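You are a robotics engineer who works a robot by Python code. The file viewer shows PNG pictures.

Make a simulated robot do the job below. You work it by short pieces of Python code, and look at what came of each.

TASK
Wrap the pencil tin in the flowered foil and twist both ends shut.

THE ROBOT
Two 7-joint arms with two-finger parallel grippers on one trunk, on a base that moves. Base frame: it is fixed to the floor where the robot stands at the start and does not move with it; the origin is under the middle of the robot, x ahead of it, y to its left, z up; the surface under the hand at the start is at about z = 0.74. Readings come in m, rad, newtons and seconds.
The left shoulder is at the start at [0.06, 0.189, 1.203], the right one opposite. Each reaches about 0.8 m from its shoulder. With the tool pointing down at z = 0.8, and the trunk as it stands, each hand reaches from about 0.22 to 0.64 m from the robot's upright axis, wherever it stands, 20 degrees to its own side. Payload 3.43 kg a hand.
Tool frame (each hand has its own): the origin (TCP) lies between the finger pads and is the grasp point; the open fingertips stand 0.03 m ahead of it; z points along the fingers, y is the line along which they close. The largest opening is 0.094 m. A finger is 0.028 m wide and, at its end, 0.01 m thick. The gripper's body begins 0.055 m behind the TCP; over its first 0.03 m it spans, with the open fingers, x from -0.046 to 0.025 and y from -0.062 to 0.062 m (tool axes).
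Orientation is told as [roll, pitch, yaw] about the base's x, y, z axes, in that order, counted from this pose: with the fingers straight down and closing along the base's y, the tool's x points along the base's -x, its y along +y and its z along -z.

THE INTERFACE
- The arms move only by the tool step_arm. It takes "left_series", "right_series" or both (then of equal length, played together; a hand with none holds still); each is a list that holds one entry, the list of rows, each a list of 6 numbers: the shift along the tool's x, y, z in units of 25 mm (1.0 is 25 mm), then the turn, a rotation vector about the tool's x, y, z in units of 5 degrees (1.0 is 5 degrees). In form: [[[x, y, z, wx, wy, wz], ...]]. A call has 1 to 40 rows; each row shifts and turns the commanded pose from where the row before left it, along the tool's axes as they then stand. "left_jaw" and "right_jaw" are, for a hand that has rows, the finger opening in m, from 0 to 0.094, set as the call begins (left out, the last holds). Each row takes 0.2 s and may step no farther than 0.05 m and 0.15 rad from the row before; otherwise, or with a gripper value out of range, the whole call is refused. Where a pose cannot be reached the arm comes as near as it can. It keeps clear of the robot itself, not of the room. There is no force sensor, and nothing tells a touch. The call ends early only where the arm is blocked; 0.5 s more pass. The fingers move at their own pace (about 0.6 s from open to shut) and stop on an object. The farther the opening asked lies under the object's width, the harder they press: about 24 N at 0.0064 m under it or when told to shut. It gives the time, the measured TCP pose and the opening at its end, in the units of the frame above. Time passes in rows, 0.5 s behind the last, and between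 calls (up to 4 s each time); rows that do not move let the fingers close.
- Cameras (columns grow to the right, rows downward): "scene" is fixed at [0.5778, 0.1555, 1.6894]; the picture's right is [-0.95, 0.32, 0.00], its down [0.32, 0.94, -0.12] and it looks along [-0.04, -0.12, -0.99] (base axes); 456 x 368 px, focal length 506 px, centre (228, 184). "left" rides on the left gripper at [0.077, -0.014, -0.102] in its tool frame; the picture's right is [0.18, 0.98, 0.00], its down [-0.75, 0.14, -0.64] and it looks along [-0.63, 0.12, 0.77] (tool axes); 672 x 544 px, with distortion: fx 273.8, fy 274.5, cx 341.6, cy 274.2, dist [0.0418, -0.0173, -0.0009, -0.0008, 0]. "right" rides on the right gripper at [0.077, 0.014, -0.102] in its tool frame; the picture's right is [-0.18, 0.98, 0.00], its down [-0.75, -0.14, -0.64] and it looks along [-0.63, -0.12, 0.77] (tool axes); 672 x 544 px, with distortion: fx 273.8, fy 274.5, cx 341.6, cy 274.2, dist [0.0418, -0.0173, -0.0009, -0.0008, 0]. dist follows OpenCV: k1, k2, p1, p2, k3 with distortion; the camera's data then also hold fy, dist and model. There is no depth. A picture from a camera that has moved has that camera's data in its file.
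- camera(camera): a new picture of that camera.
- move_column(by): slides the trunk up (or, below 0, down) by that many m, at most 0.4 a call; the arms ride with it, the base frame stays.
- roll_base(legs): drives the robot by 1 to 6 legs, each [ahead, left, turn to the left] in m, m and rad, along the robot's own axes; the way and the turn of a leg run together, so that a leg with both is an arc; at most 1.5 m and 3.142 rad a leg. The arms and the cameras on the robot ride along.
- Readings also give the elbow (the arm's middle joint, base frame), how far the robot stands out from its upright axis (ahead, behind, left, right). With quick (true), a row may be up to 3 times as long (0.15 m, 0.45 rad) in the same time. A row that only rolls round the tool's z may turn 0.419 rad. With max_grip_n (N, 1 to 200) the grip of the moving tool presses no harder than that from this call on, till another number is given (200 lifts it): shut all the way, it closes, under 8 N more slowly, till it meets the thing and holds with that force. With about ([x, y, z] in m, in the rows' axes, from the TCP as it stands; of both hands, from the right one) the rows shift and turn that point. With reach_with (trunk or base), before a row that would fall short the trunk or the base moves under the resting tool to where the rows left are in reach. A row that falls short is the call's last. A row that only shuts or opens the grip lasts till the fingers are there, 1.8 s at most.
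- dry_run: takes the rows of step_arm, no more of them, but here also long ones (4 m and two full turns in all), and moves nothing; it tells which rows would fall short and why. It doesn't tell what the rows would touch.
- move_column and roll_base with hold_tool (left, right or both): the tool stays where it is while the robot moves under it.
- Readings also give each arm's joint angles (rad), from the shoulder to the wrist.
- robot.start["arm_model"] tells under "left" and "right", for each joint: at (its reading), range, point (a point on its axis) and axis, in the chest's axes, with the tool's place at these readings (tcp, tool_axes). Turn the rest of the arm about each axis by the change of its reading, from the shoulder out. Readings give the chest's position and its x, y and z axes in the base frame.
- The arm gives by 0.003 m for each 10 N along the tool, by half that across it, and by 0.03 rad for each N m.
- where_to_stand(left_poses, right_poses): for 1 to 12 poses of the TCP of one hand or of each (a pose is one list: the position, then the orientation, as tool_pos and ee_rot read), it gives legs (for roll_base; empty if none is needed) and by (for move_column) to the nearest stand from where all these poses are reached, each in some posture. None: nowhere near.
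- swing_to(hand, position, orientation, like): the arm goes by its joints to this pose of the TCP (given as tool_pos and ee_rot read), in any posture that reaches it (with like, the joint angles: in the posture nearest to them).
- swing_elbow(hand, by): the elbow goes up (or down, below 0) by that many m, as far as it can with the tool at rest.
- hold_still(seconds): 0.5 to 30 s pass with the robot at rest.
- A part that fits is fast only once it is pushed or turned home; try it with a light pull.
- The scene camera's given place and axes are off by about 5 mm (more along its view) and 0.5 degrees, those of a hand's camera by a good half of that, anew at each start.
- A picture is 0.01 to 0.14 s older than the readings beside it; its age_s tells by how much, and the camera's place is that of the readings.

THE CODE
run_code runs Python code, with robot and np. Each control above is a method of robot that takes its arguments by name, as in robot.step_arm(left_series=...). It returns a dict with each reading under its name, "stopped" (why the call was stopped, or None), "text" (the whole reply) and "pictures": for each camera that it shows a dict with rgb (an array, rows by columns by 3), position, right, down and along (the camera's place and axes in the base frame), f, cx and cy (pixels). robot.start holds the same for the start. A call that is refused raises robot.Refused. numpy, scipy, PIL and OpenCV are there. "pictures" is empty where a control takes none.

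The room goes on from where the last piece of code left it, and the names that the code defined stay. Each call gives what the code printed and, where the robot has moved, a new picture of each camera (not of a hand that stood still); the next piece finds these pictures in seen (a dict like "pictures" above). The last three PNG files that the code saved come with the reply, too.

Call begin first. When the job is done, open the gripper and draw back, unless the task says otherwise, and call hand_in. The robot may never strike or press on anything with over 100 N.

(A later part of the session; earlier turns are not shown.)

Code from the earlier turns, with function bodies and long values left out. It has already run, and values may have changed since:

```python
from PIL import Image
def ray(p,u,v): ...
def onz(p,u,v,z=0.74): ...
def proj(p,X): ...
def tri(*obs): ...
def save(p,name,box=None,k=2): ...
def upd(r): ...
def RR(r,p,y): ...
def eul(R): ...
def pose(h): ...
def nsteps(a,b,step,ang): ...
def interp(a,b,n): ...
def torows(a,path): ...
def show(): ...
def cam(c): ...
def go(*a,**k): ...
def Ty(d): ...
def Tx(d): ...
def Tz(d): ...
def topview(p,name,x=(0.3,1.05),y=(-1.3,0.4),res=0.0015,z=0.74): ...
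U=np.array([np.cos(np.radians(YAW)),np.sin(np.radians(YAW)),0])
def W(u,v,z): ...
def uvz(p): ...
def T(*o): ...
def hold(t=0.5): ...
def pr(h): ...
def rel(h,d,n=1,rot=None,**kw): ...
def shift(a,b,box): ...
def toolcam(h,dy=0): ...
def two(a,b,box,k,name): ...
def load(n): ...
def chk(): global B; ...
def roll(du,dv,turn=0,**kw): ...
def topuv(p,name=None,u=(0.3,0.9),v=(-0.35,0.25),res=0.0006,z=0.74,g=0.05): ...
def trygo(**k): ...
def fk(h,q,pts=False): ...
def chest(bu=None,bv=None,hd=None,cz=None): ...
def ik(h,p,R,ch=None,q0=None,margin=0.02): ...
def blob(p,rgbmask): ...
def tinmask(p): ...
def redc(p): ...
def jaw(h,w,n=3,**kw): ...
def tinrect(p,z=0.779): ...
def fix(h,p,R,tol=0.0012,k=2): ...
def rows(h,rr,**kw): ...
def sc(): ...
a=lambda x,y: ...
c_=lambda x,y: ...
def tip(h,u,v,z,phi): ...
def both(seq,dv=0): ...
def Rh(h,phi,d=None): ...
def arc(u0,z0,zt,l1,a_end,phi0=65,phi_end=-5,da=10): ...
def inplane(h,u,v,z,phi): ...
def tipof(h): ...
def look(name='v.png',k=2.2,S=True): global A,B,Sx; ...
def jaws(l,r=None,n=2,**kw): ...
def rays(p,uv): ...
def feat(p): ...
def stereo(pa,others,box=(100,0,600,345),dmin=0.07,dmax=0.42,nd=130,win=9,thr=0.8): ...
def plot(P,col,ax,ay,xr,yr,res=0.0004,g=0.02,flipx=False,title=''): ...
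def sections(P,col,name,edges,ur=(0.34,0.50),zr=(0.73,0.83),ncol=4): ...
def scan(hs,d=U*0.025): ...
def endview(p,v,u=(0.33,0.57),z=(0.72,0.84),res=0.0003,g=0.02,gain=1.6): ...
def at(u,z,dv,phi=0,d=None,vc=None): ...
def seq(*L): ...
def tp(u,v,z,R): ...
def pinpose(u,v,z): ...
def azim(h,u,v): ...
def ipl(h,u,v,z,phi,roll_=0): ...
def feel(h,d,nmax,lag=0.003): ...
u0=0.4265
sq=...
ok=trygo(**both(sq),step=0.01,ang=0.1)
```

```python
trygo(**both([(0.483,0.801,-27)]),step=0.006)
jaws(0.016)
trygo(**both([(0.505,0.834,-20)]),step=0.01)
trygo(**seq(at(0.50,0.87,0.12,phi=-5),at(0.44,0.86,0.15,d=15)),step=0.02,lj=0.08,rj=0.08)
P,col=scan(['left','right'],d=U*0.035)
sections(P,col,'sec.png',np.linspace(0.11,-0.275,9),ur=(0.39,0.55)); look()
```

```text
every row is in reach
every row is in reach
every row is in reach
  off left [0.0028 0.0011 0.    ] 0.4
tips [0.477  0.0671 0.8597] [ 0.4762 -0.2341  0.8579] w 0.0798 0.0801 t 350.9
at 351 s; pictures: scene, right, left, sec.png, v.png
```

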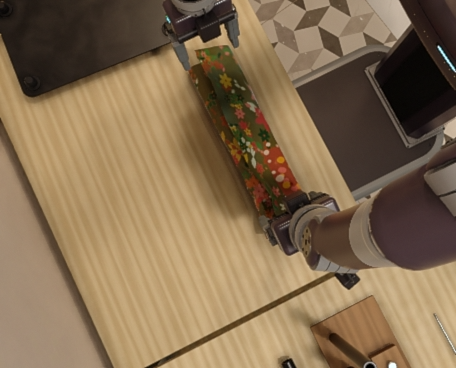

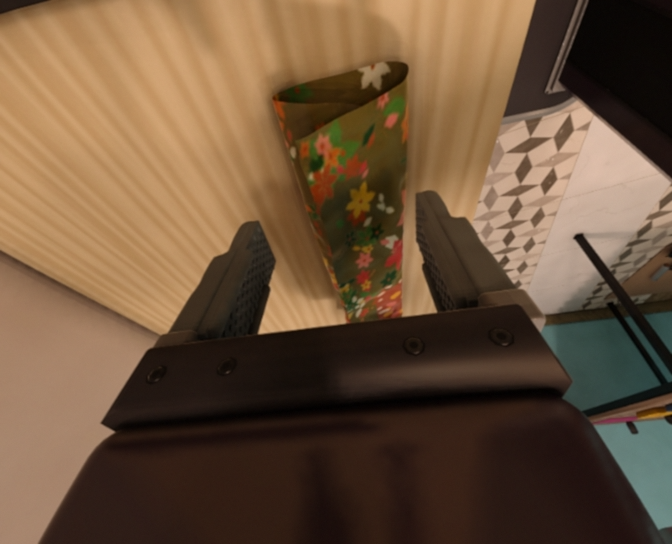

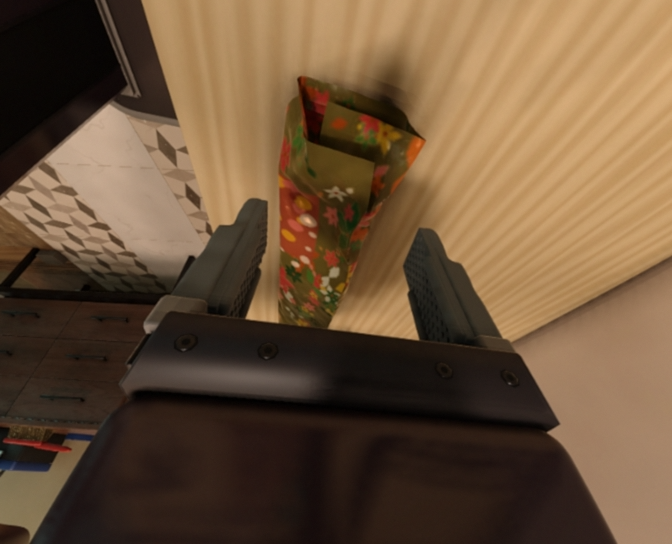

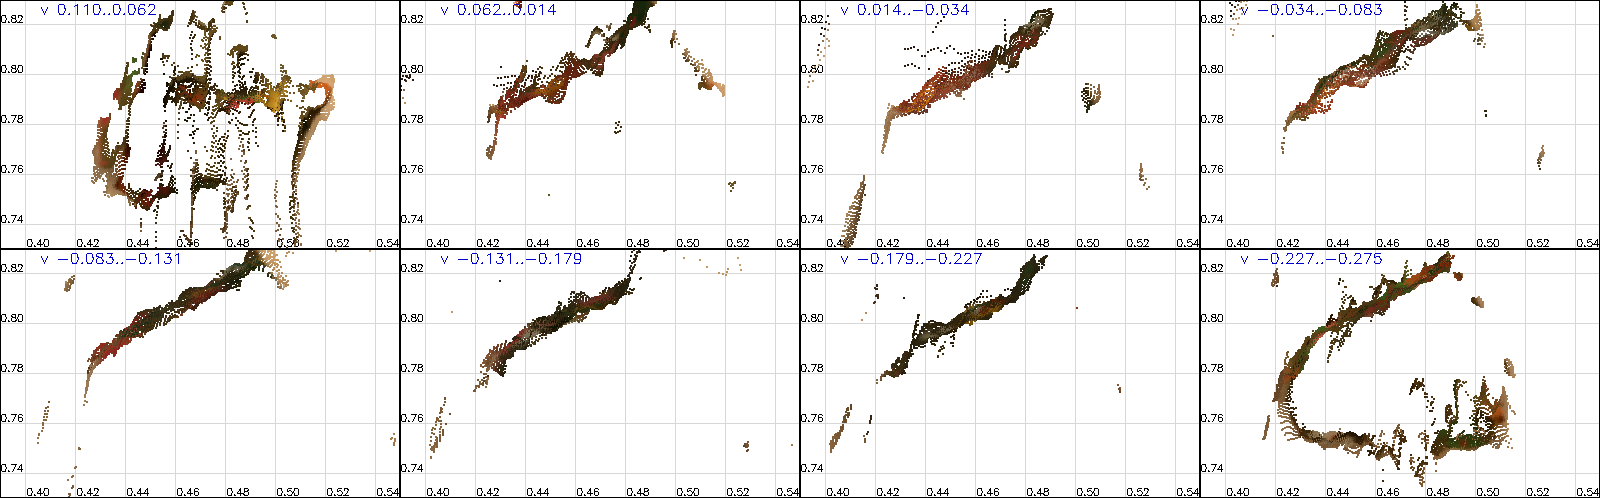

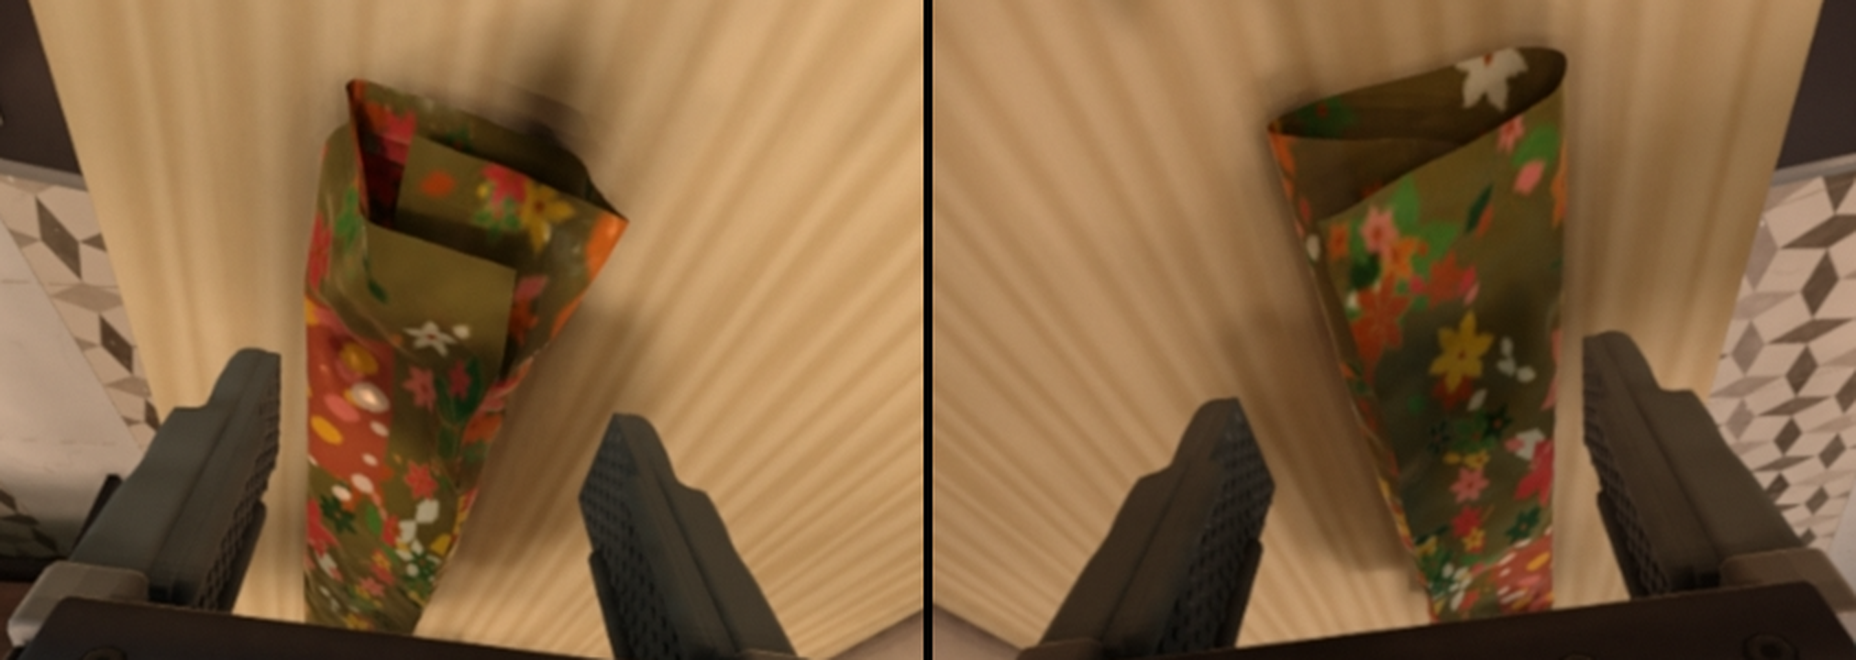

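```python
trygo(**seq(at(0.428,0.87,0.10),at(0.428,0.845,0.062)),step=0.02,lj=0.094,rj=0.094)
trygo(**seq(at(0.429,0.815,0.062),at(0.431,0.797,0.062)),step=0.008); look()
```

```text
every row is in reach
  off left [-0.0027 -0.0022 -0.0014] 0.1
  off right [-0.0027 -0.0001  0.0017] 0.4
every row is in reach
  off left [ 0.0021 -0.0002  0.0025] 0.1
tips [ 0.433  -0.0224  0.7995] [ 0.4326 -0.1464  0.7966] w 0.0936 0.094 t 354.5
at 354 s; pictures: scene, right, left, v.png
```

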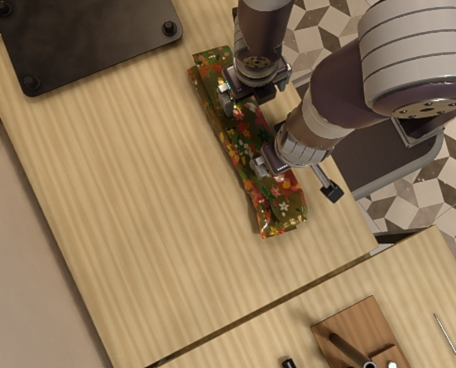

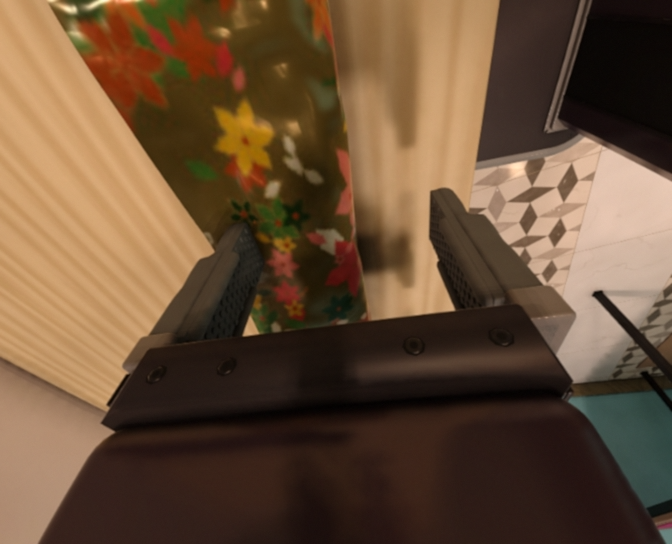

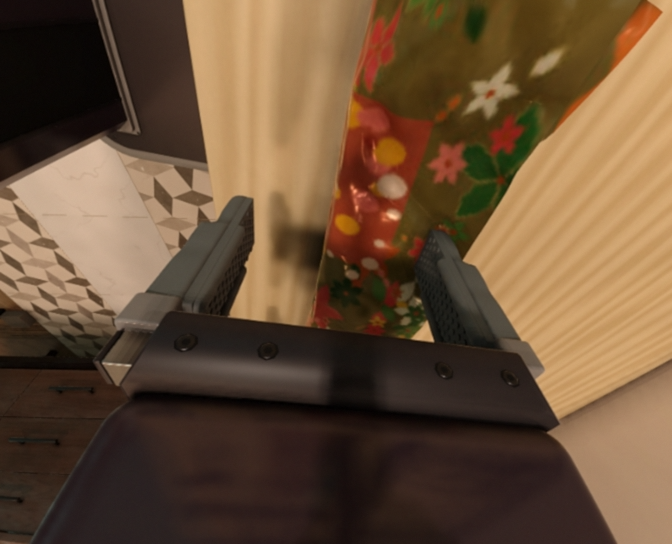

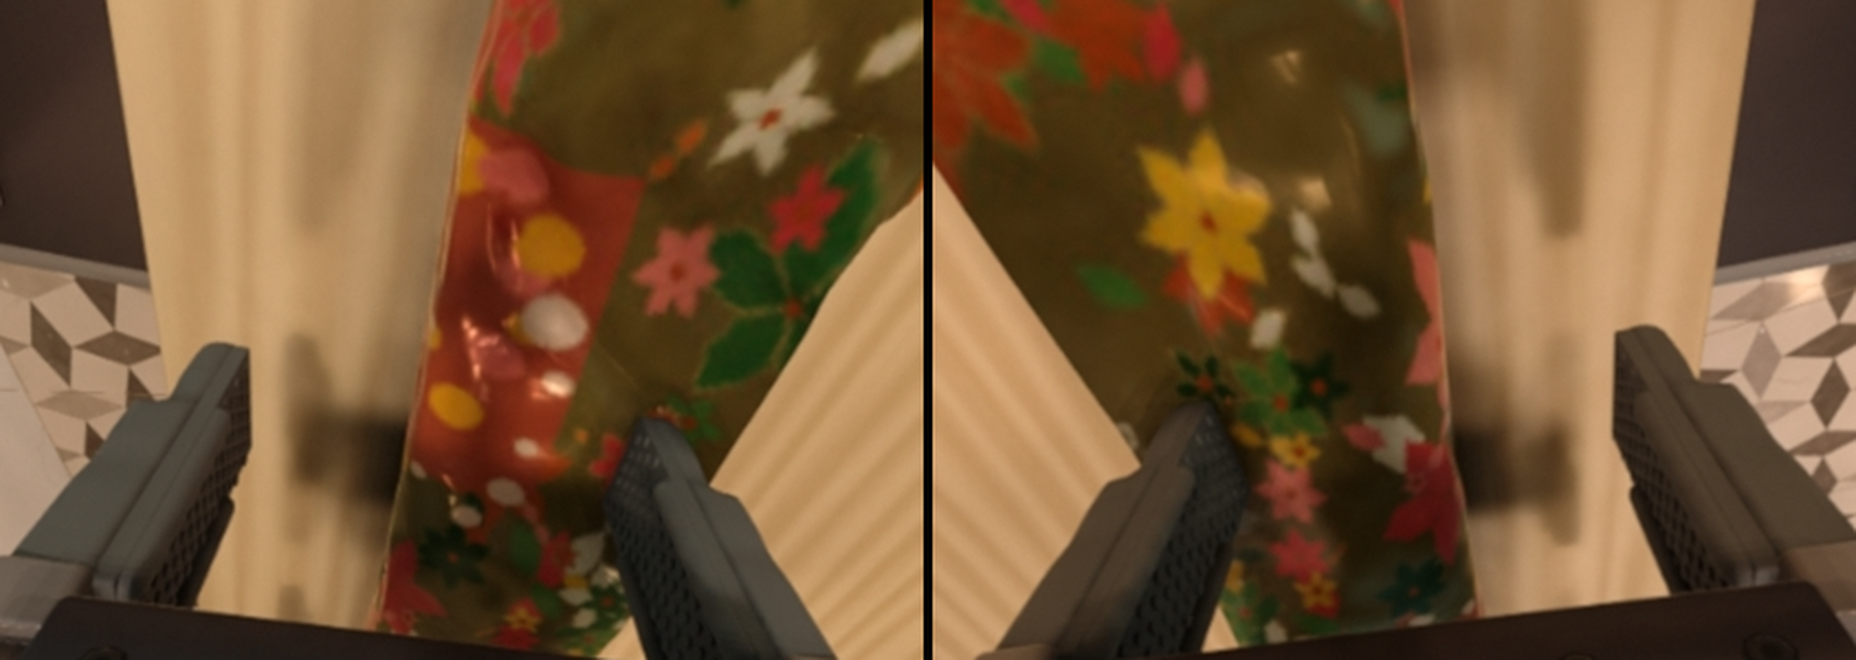

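```python
trygo(**seq(at(0.438,0.794,0.062),at(0.444,0.789,0.062),at(0.445,0.775,0.062),at(0.443,0.760,0.062)),step=0.007); look()
```

```text
every row is in reach
tips [ 0.4423 -0.0212  0.7609] [ 0.4417 -0.1455  0.7599] w 0.0936 0.094 t 356.8
at 357 s; pictures: scene, right, left, v.png
```

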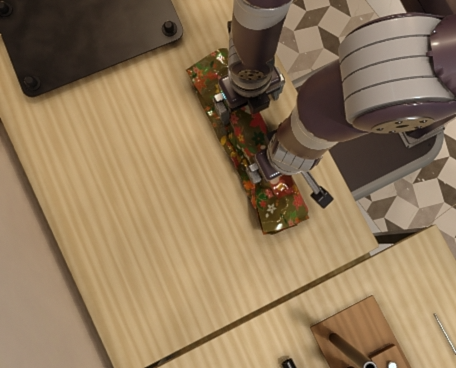

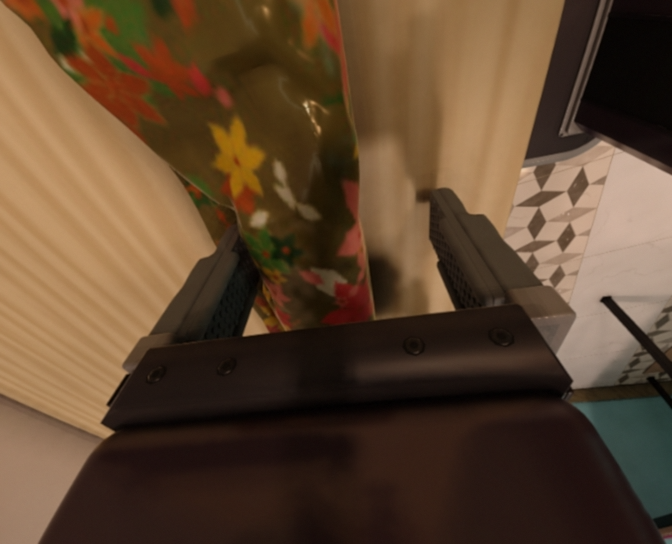

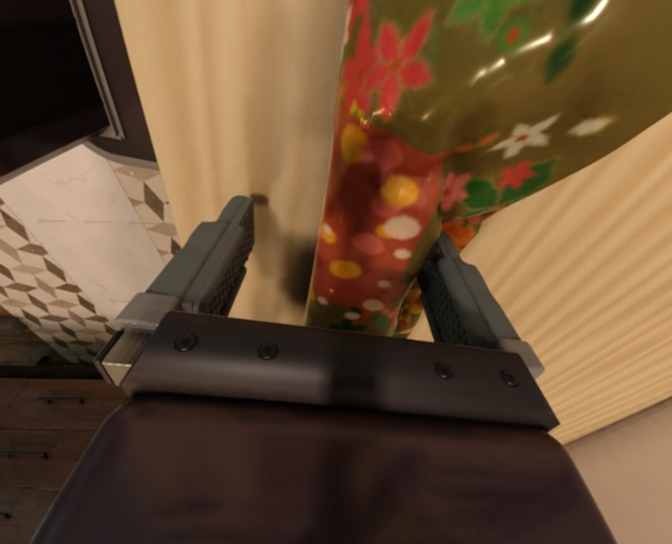

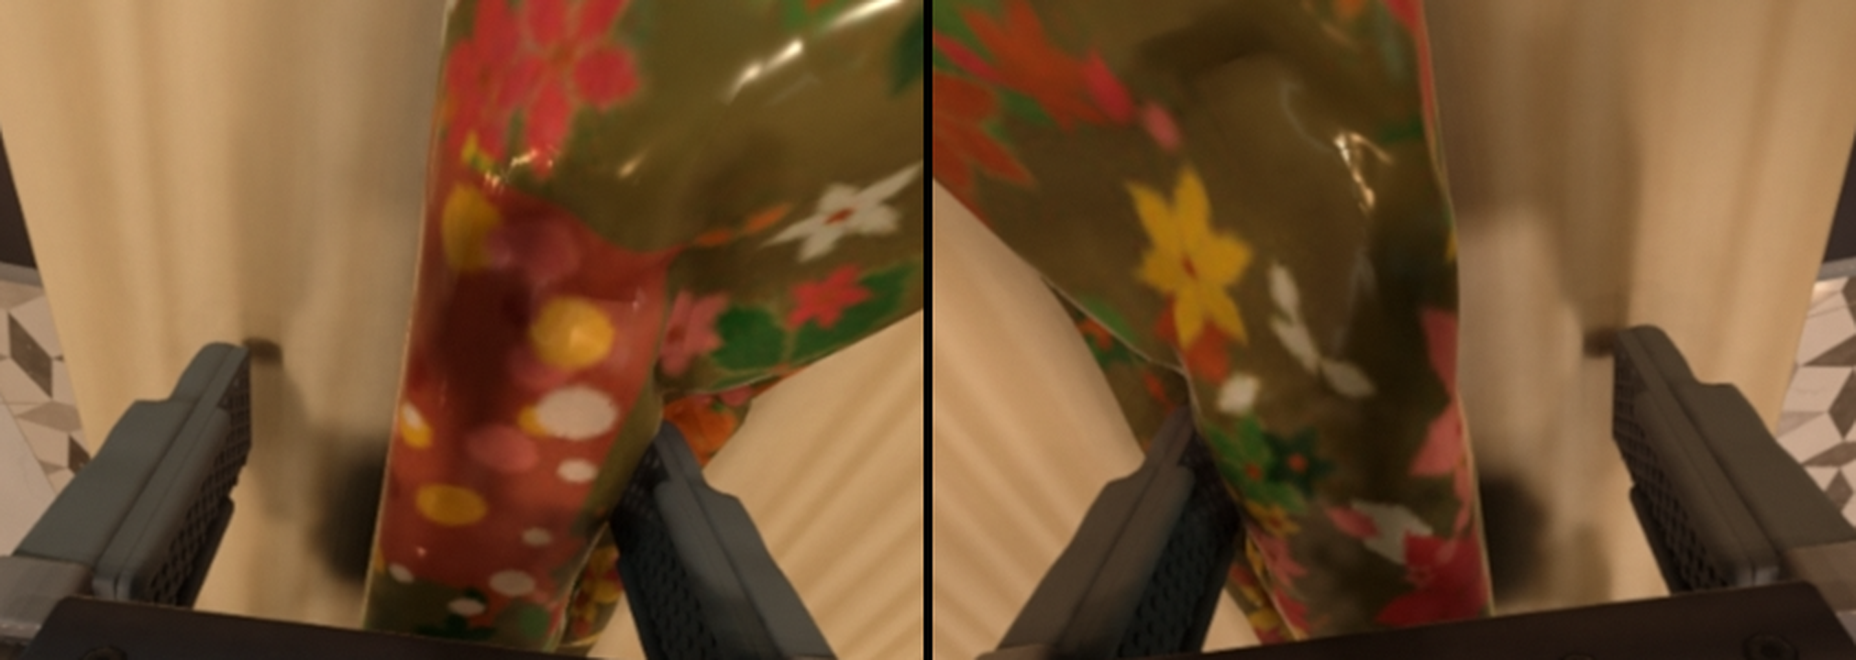

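```python
go(**at(0.452,0.756,0.062),step=0.008); jaws(0.078)
go(**at(0.459,0.753,0.062),step=0.008); jaws(0.066)
jaws(0.045,n=3)
look()
```

```text
tips [ 0.4589 -0.0228  0.7534] [ 0.4598 -0.1445  0.7545] w 0.0567 0.0571 t 361.6
at 362 s; pictures: scene, right, left, v.png
```

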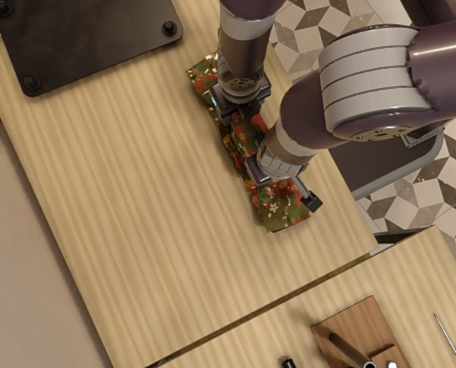

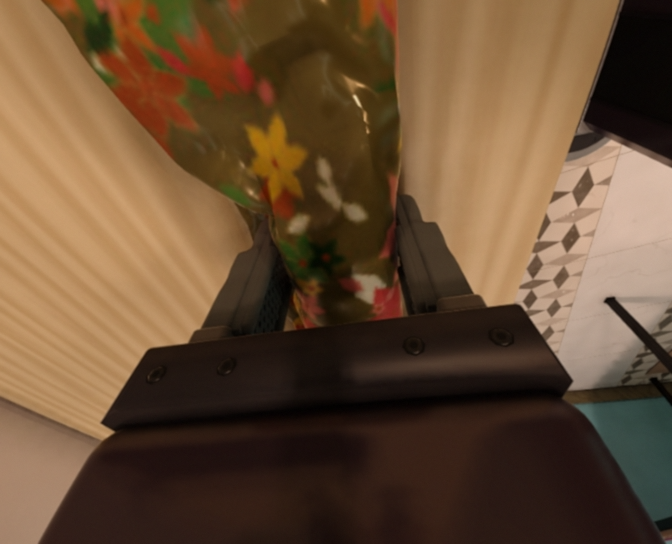

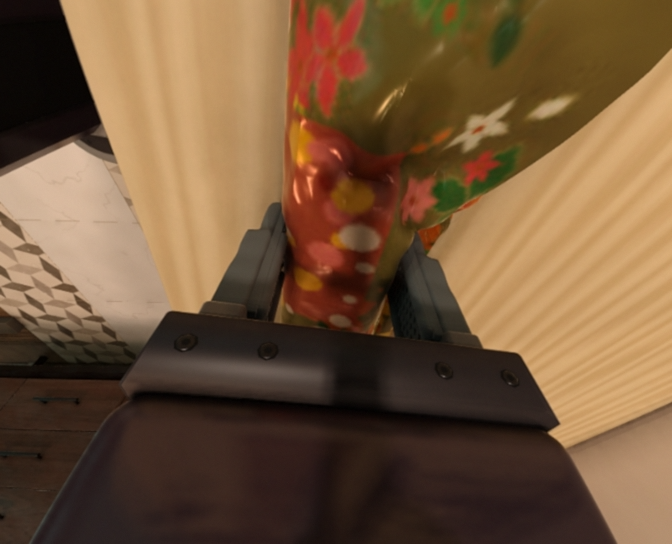

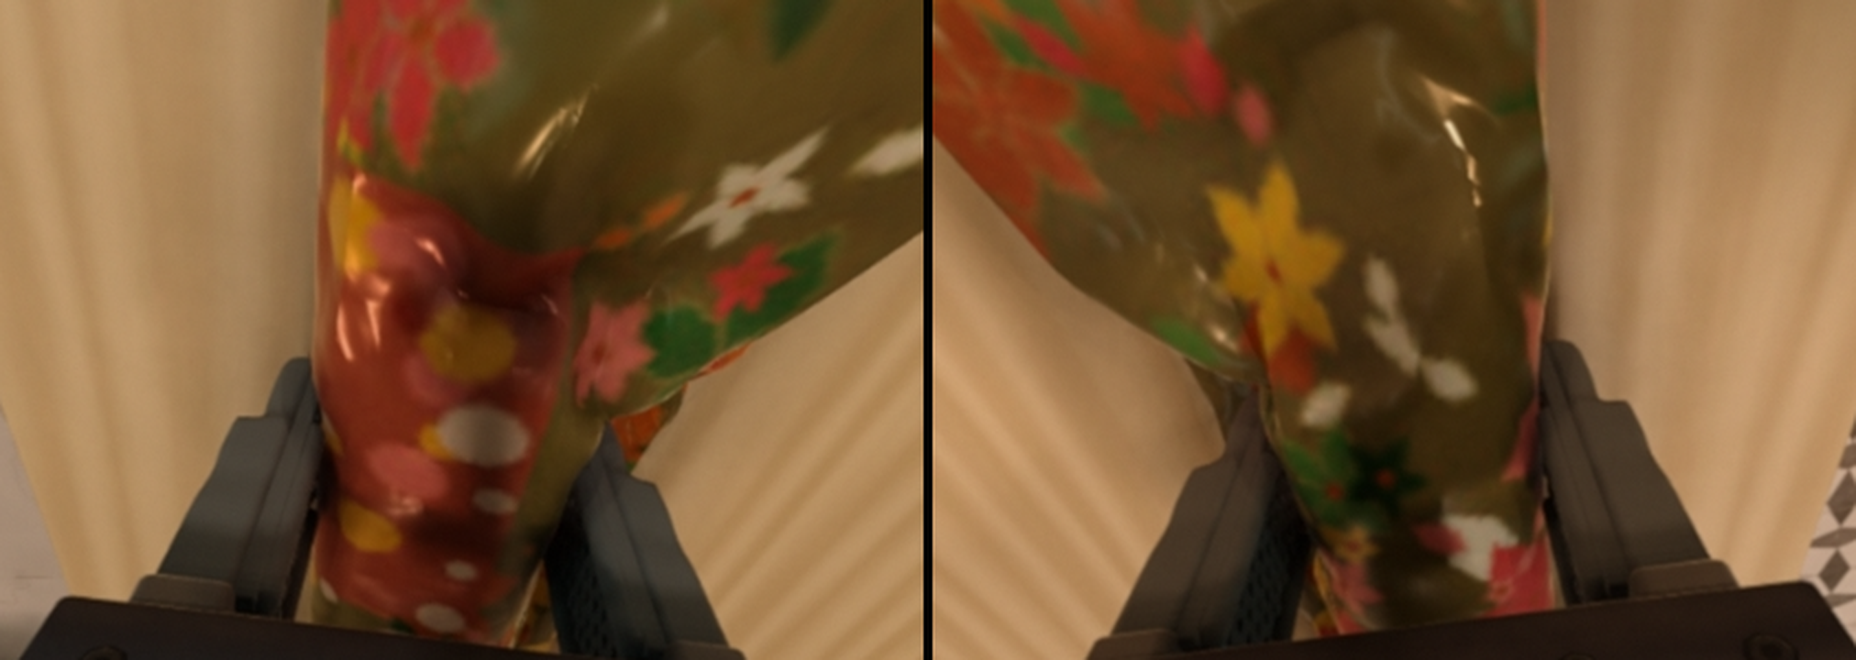

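```python
jaws(0.074)
trygo(**seq(at(0.459,0.84,0.062),at(0.46,0.87,0.15,d=15)),step=0.02)
P,col=scan(['left','right'],d=U*0.035)
sections(P,col,'sec.png',np.linspace(0.11,-0.275,9),ur=(0.39,0.55),zr=(0.73,0.84)); look()
```

```text
every row is in reach
tips [0.4956 0.0669 0.8718] [ 0.4947 -0.2341  0.8703] w 0.0736 0.0741 t 365.6
at 366 s; pictures: scene, right, left, sec.png, v.png
```

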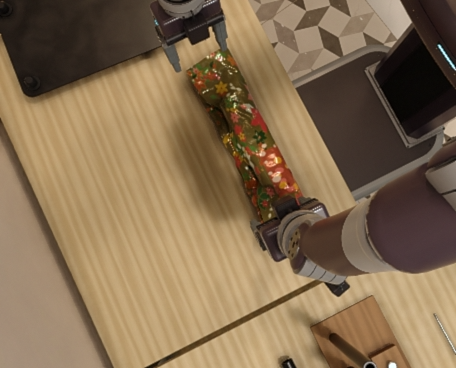

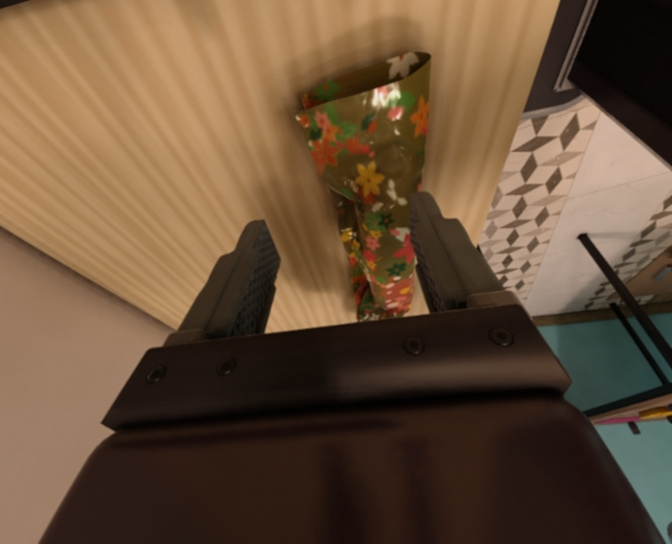

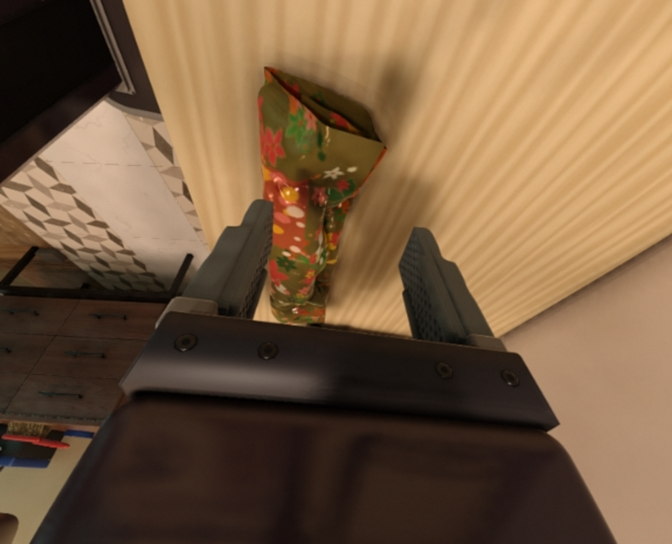

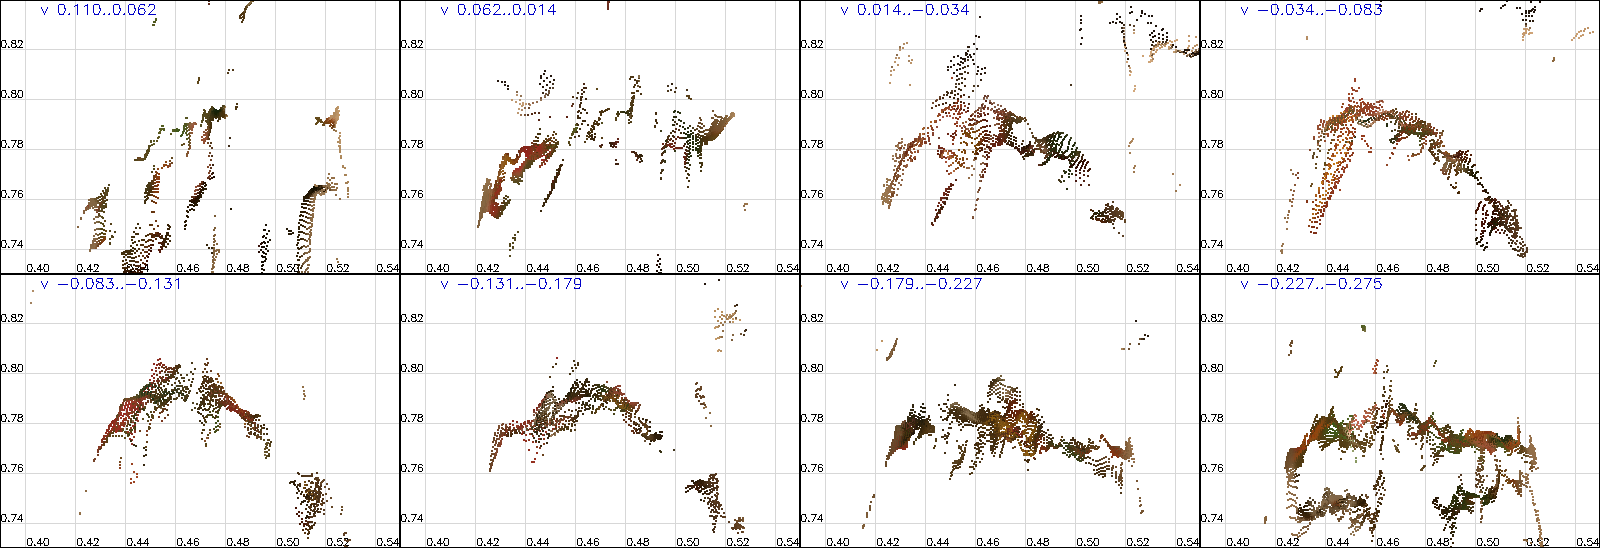

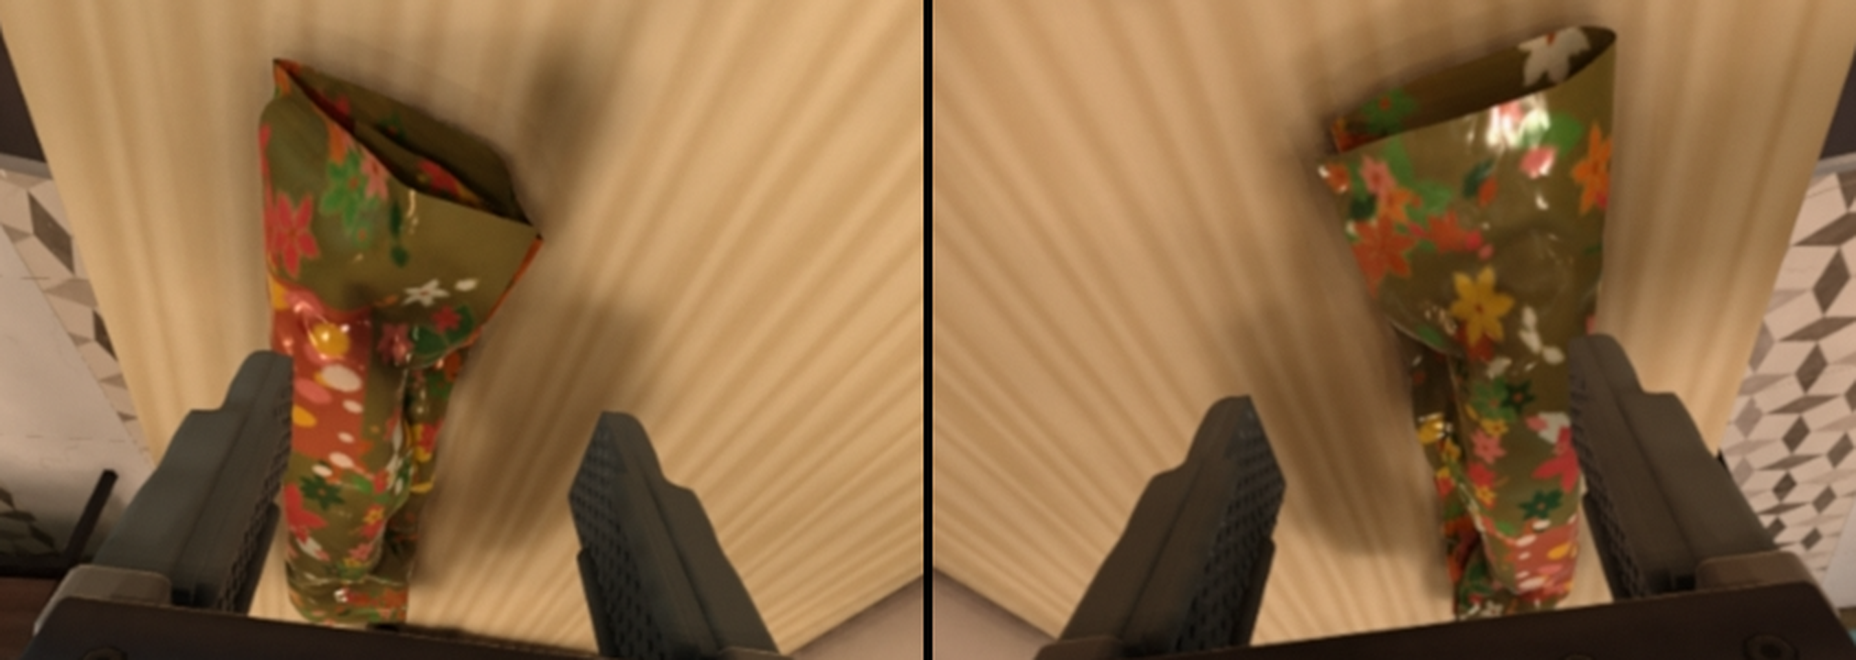

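```python
trygo(**at(0.47,0.90,0.115,d=0),step=0.02)
A=cam('left');B=cam('right')
i1=topuv(A,None,u=(0.39,0.55),v=(-0.29,0.12),res=0.0003,z=0.768,g=0.02); i2=topuv(B,None,u=(0.39,0.55),v=(-0.29,0.12),res=0.0003,z=0.768,g=0.02)
Image.fromarray(np.vstack([i1,i2])).save('t.png')
```

```text
every row is in reach
at 367 s; pictures: scene, right, left, t.png
```

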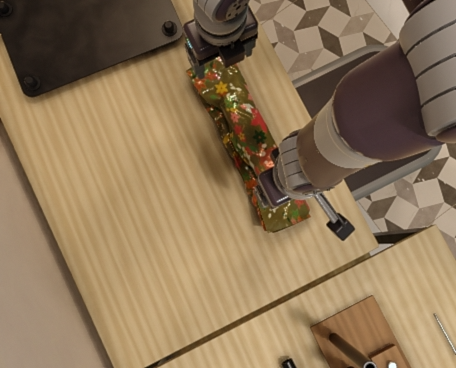

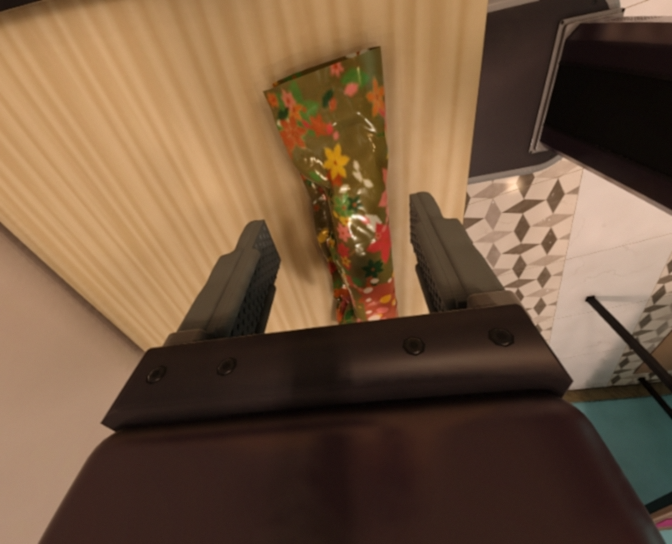

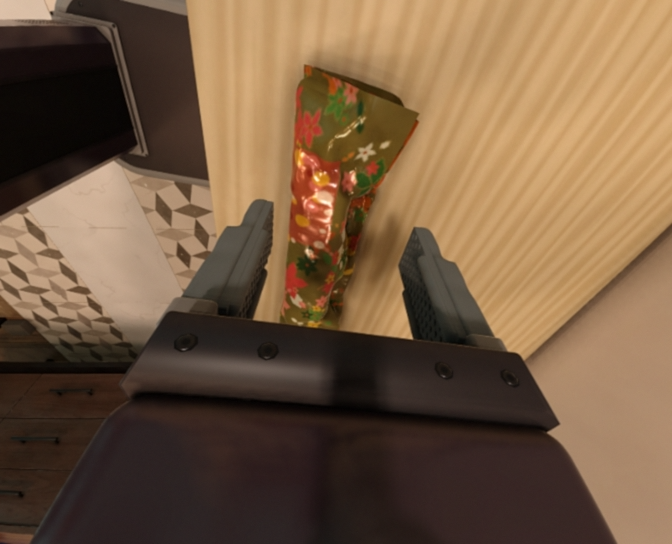

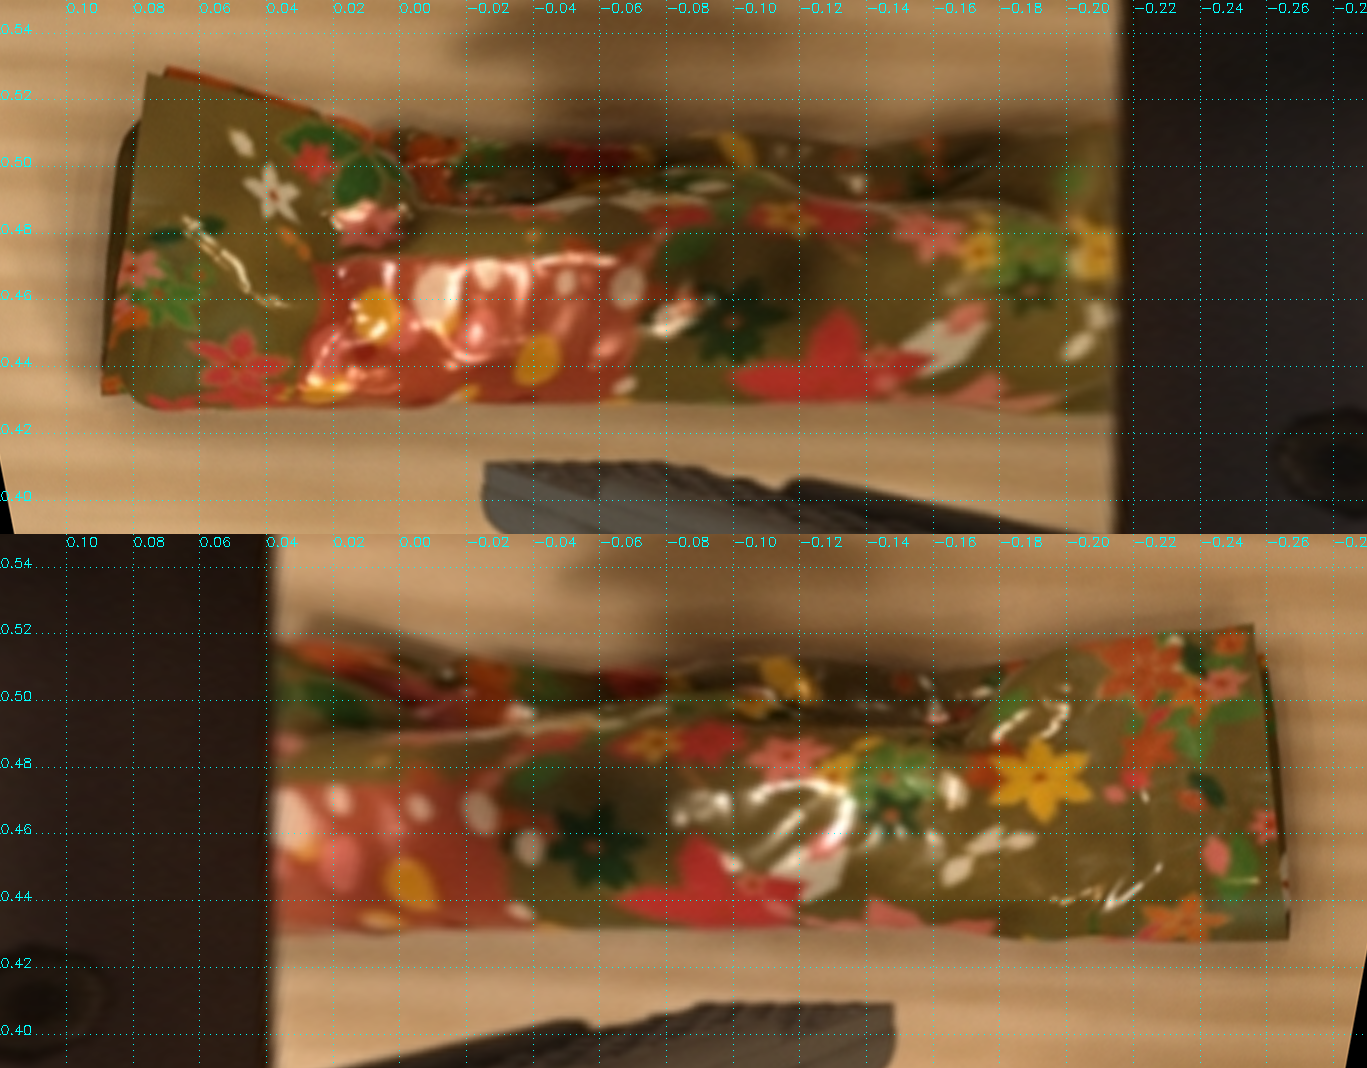

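```python
VC=-0.083
def crush(dv,un,w_list,z=0.7445,wfinal=None):
    # un: where the near pad stays
    for w in w_list:
        go(**at(un+w/2,z,dv,d=0 if dv>0.075 else 3),step=0.008,n=2); jaws(w,n=1)
    if wfinal is not None: jaws(wfinal,n=2)
trygo(**seq(at(0.470,0.84,0.068),at(0.470,0.80,0.068)),step=0.02,lj=0.094,rj=0.094)
trygo(**at(0.470,0.7445,0.068),step=0.01); look('v0.png')
crush(0.068,0.426,(0.084,0.075,0.066),wfinal=0.045); look()
```

```text
every row is in reach
  off right [ 0.0032 -0.0003  0.    ] 0.3
every row is in reach
  off left [0.0027 0.001  0.0026] 0.4
tips [ 0.4728 -0.0145  0.7471] [ 0.4688 -0.153   0.7426] w 0.0939 0.0941 t 369.7
tips [ 0.4595 -0.0143  0.7445] [ 0.4589 -0.1526  0.7441] w 0.0603 0.0599 t 376.4
at 377 s; pictures: scene, right, left, v0.png, v.png
```

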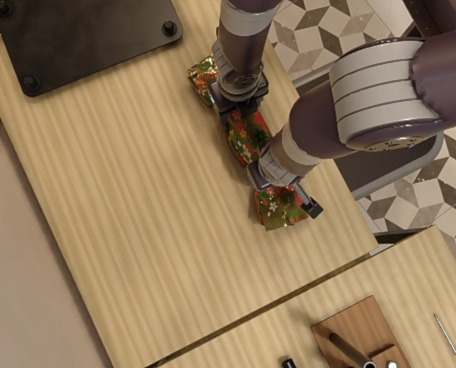

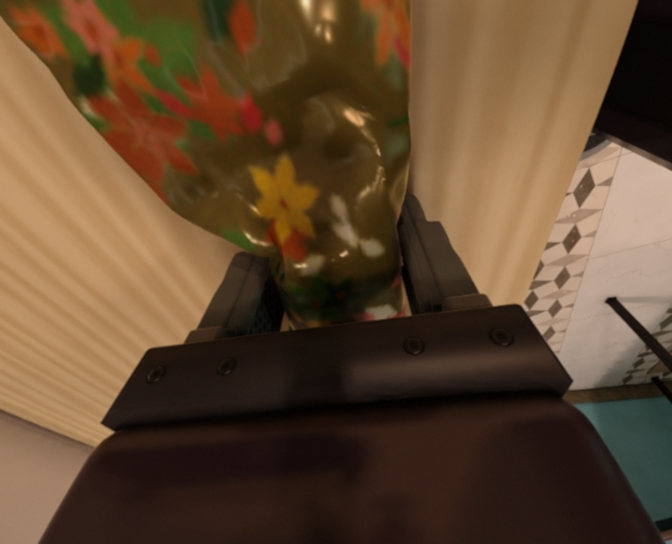

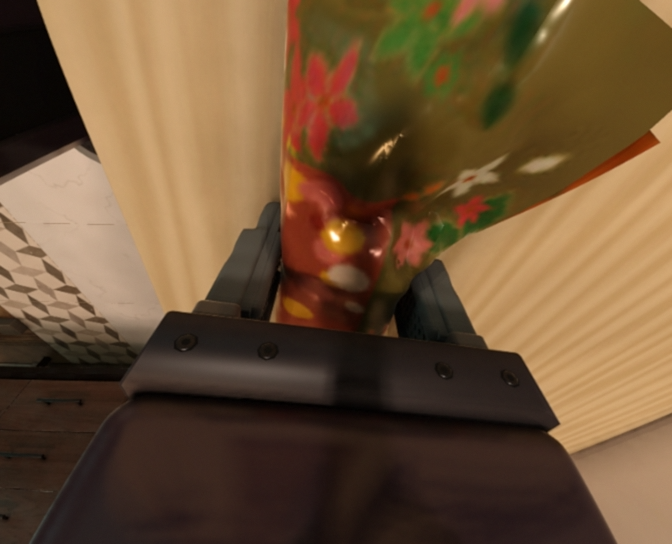

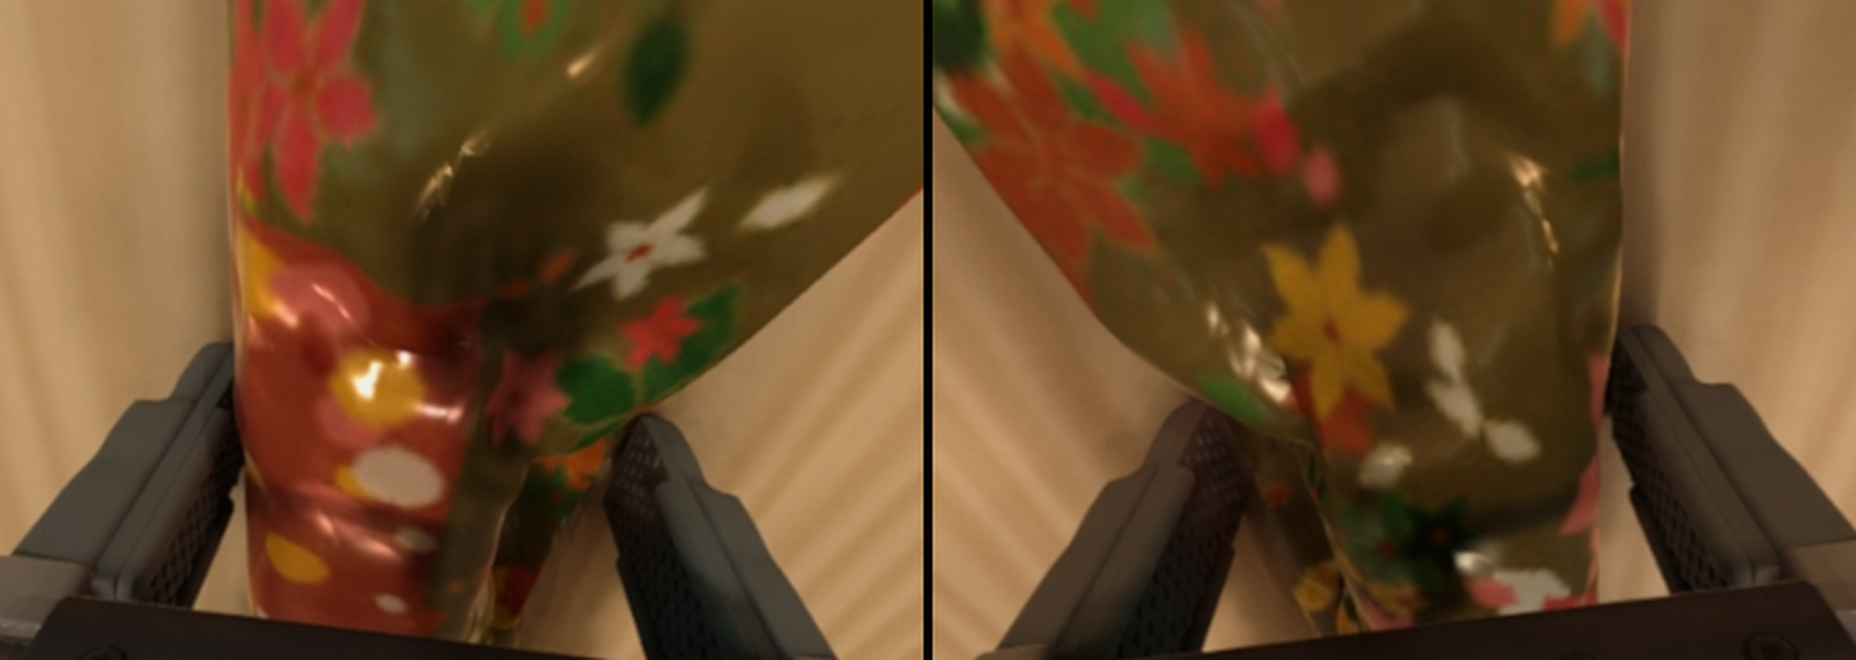

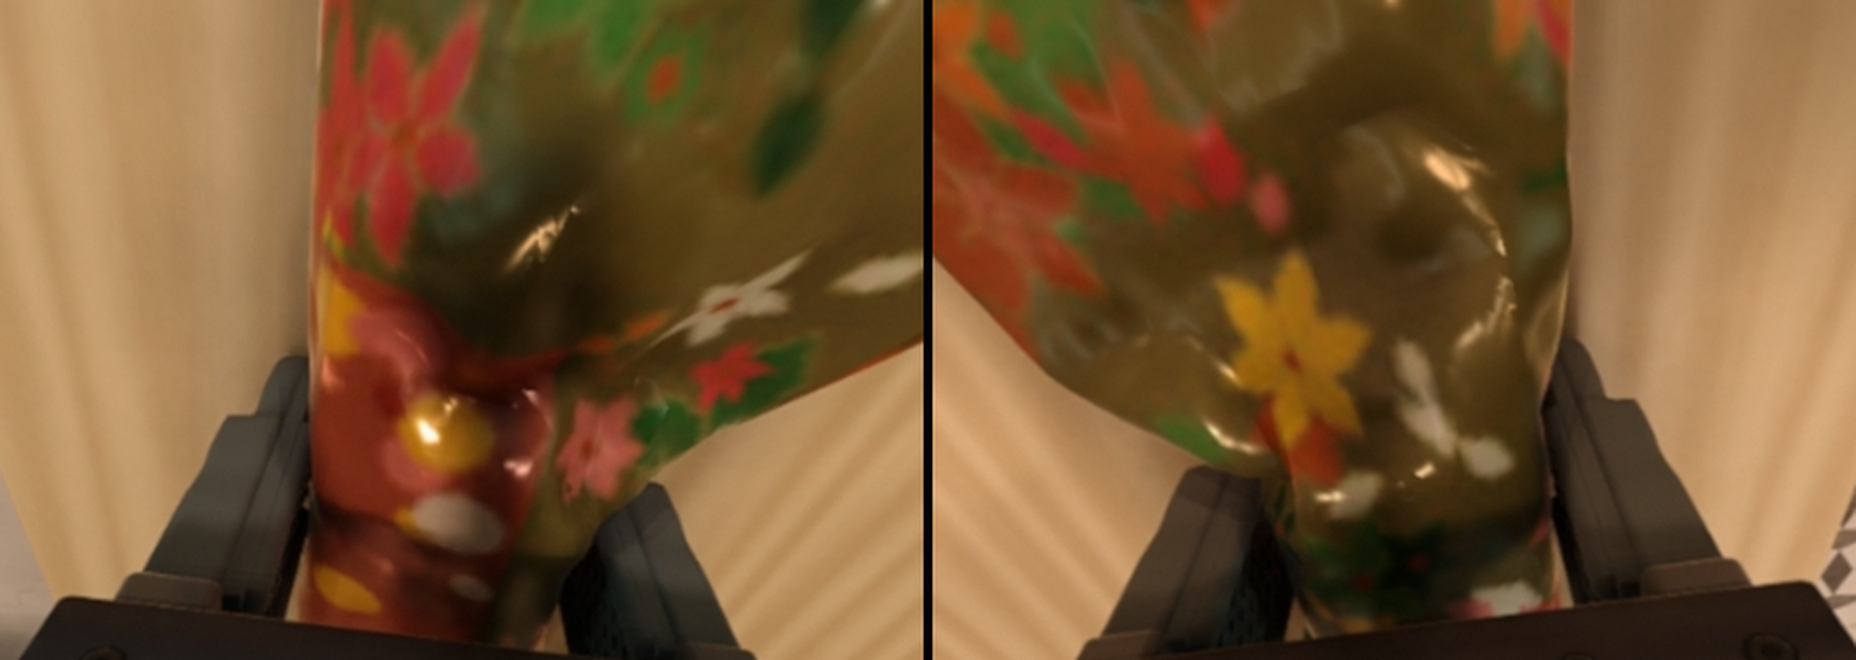

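```python
jaws(0.07,n=1); go(**at(0.465,0.746,0.068),n=1); jaws(0.085,n=1)
trygo(**seq(at(0.466,0.84,0.066),at(0.47,0.90,0.115,d=0)),step=0.02)
def plan(z=0.768,u=(0.39,0.55)):
    global A,B
    A=cam('left');B=cam('right')
    i1=topuv(A,None,u=u,v=(-0.29,0.12),res=0.0003,z=z,g=0.02); i2=topuv(B,None,u=u,v=(-0.29,0.12),res=0.0003,z=z,g=0.02)
    Image.fromarray(np.vstack([i1,i2])).save('t.png')
plan()
```

```text
every row is in reach
  off left [-0.0009 -0.0029 -0.0019] 0.4
  off right [ 0.0029  0.0024 -0.0006] 0.2
at 381 s; pictures: scene, right, left, t.png
```

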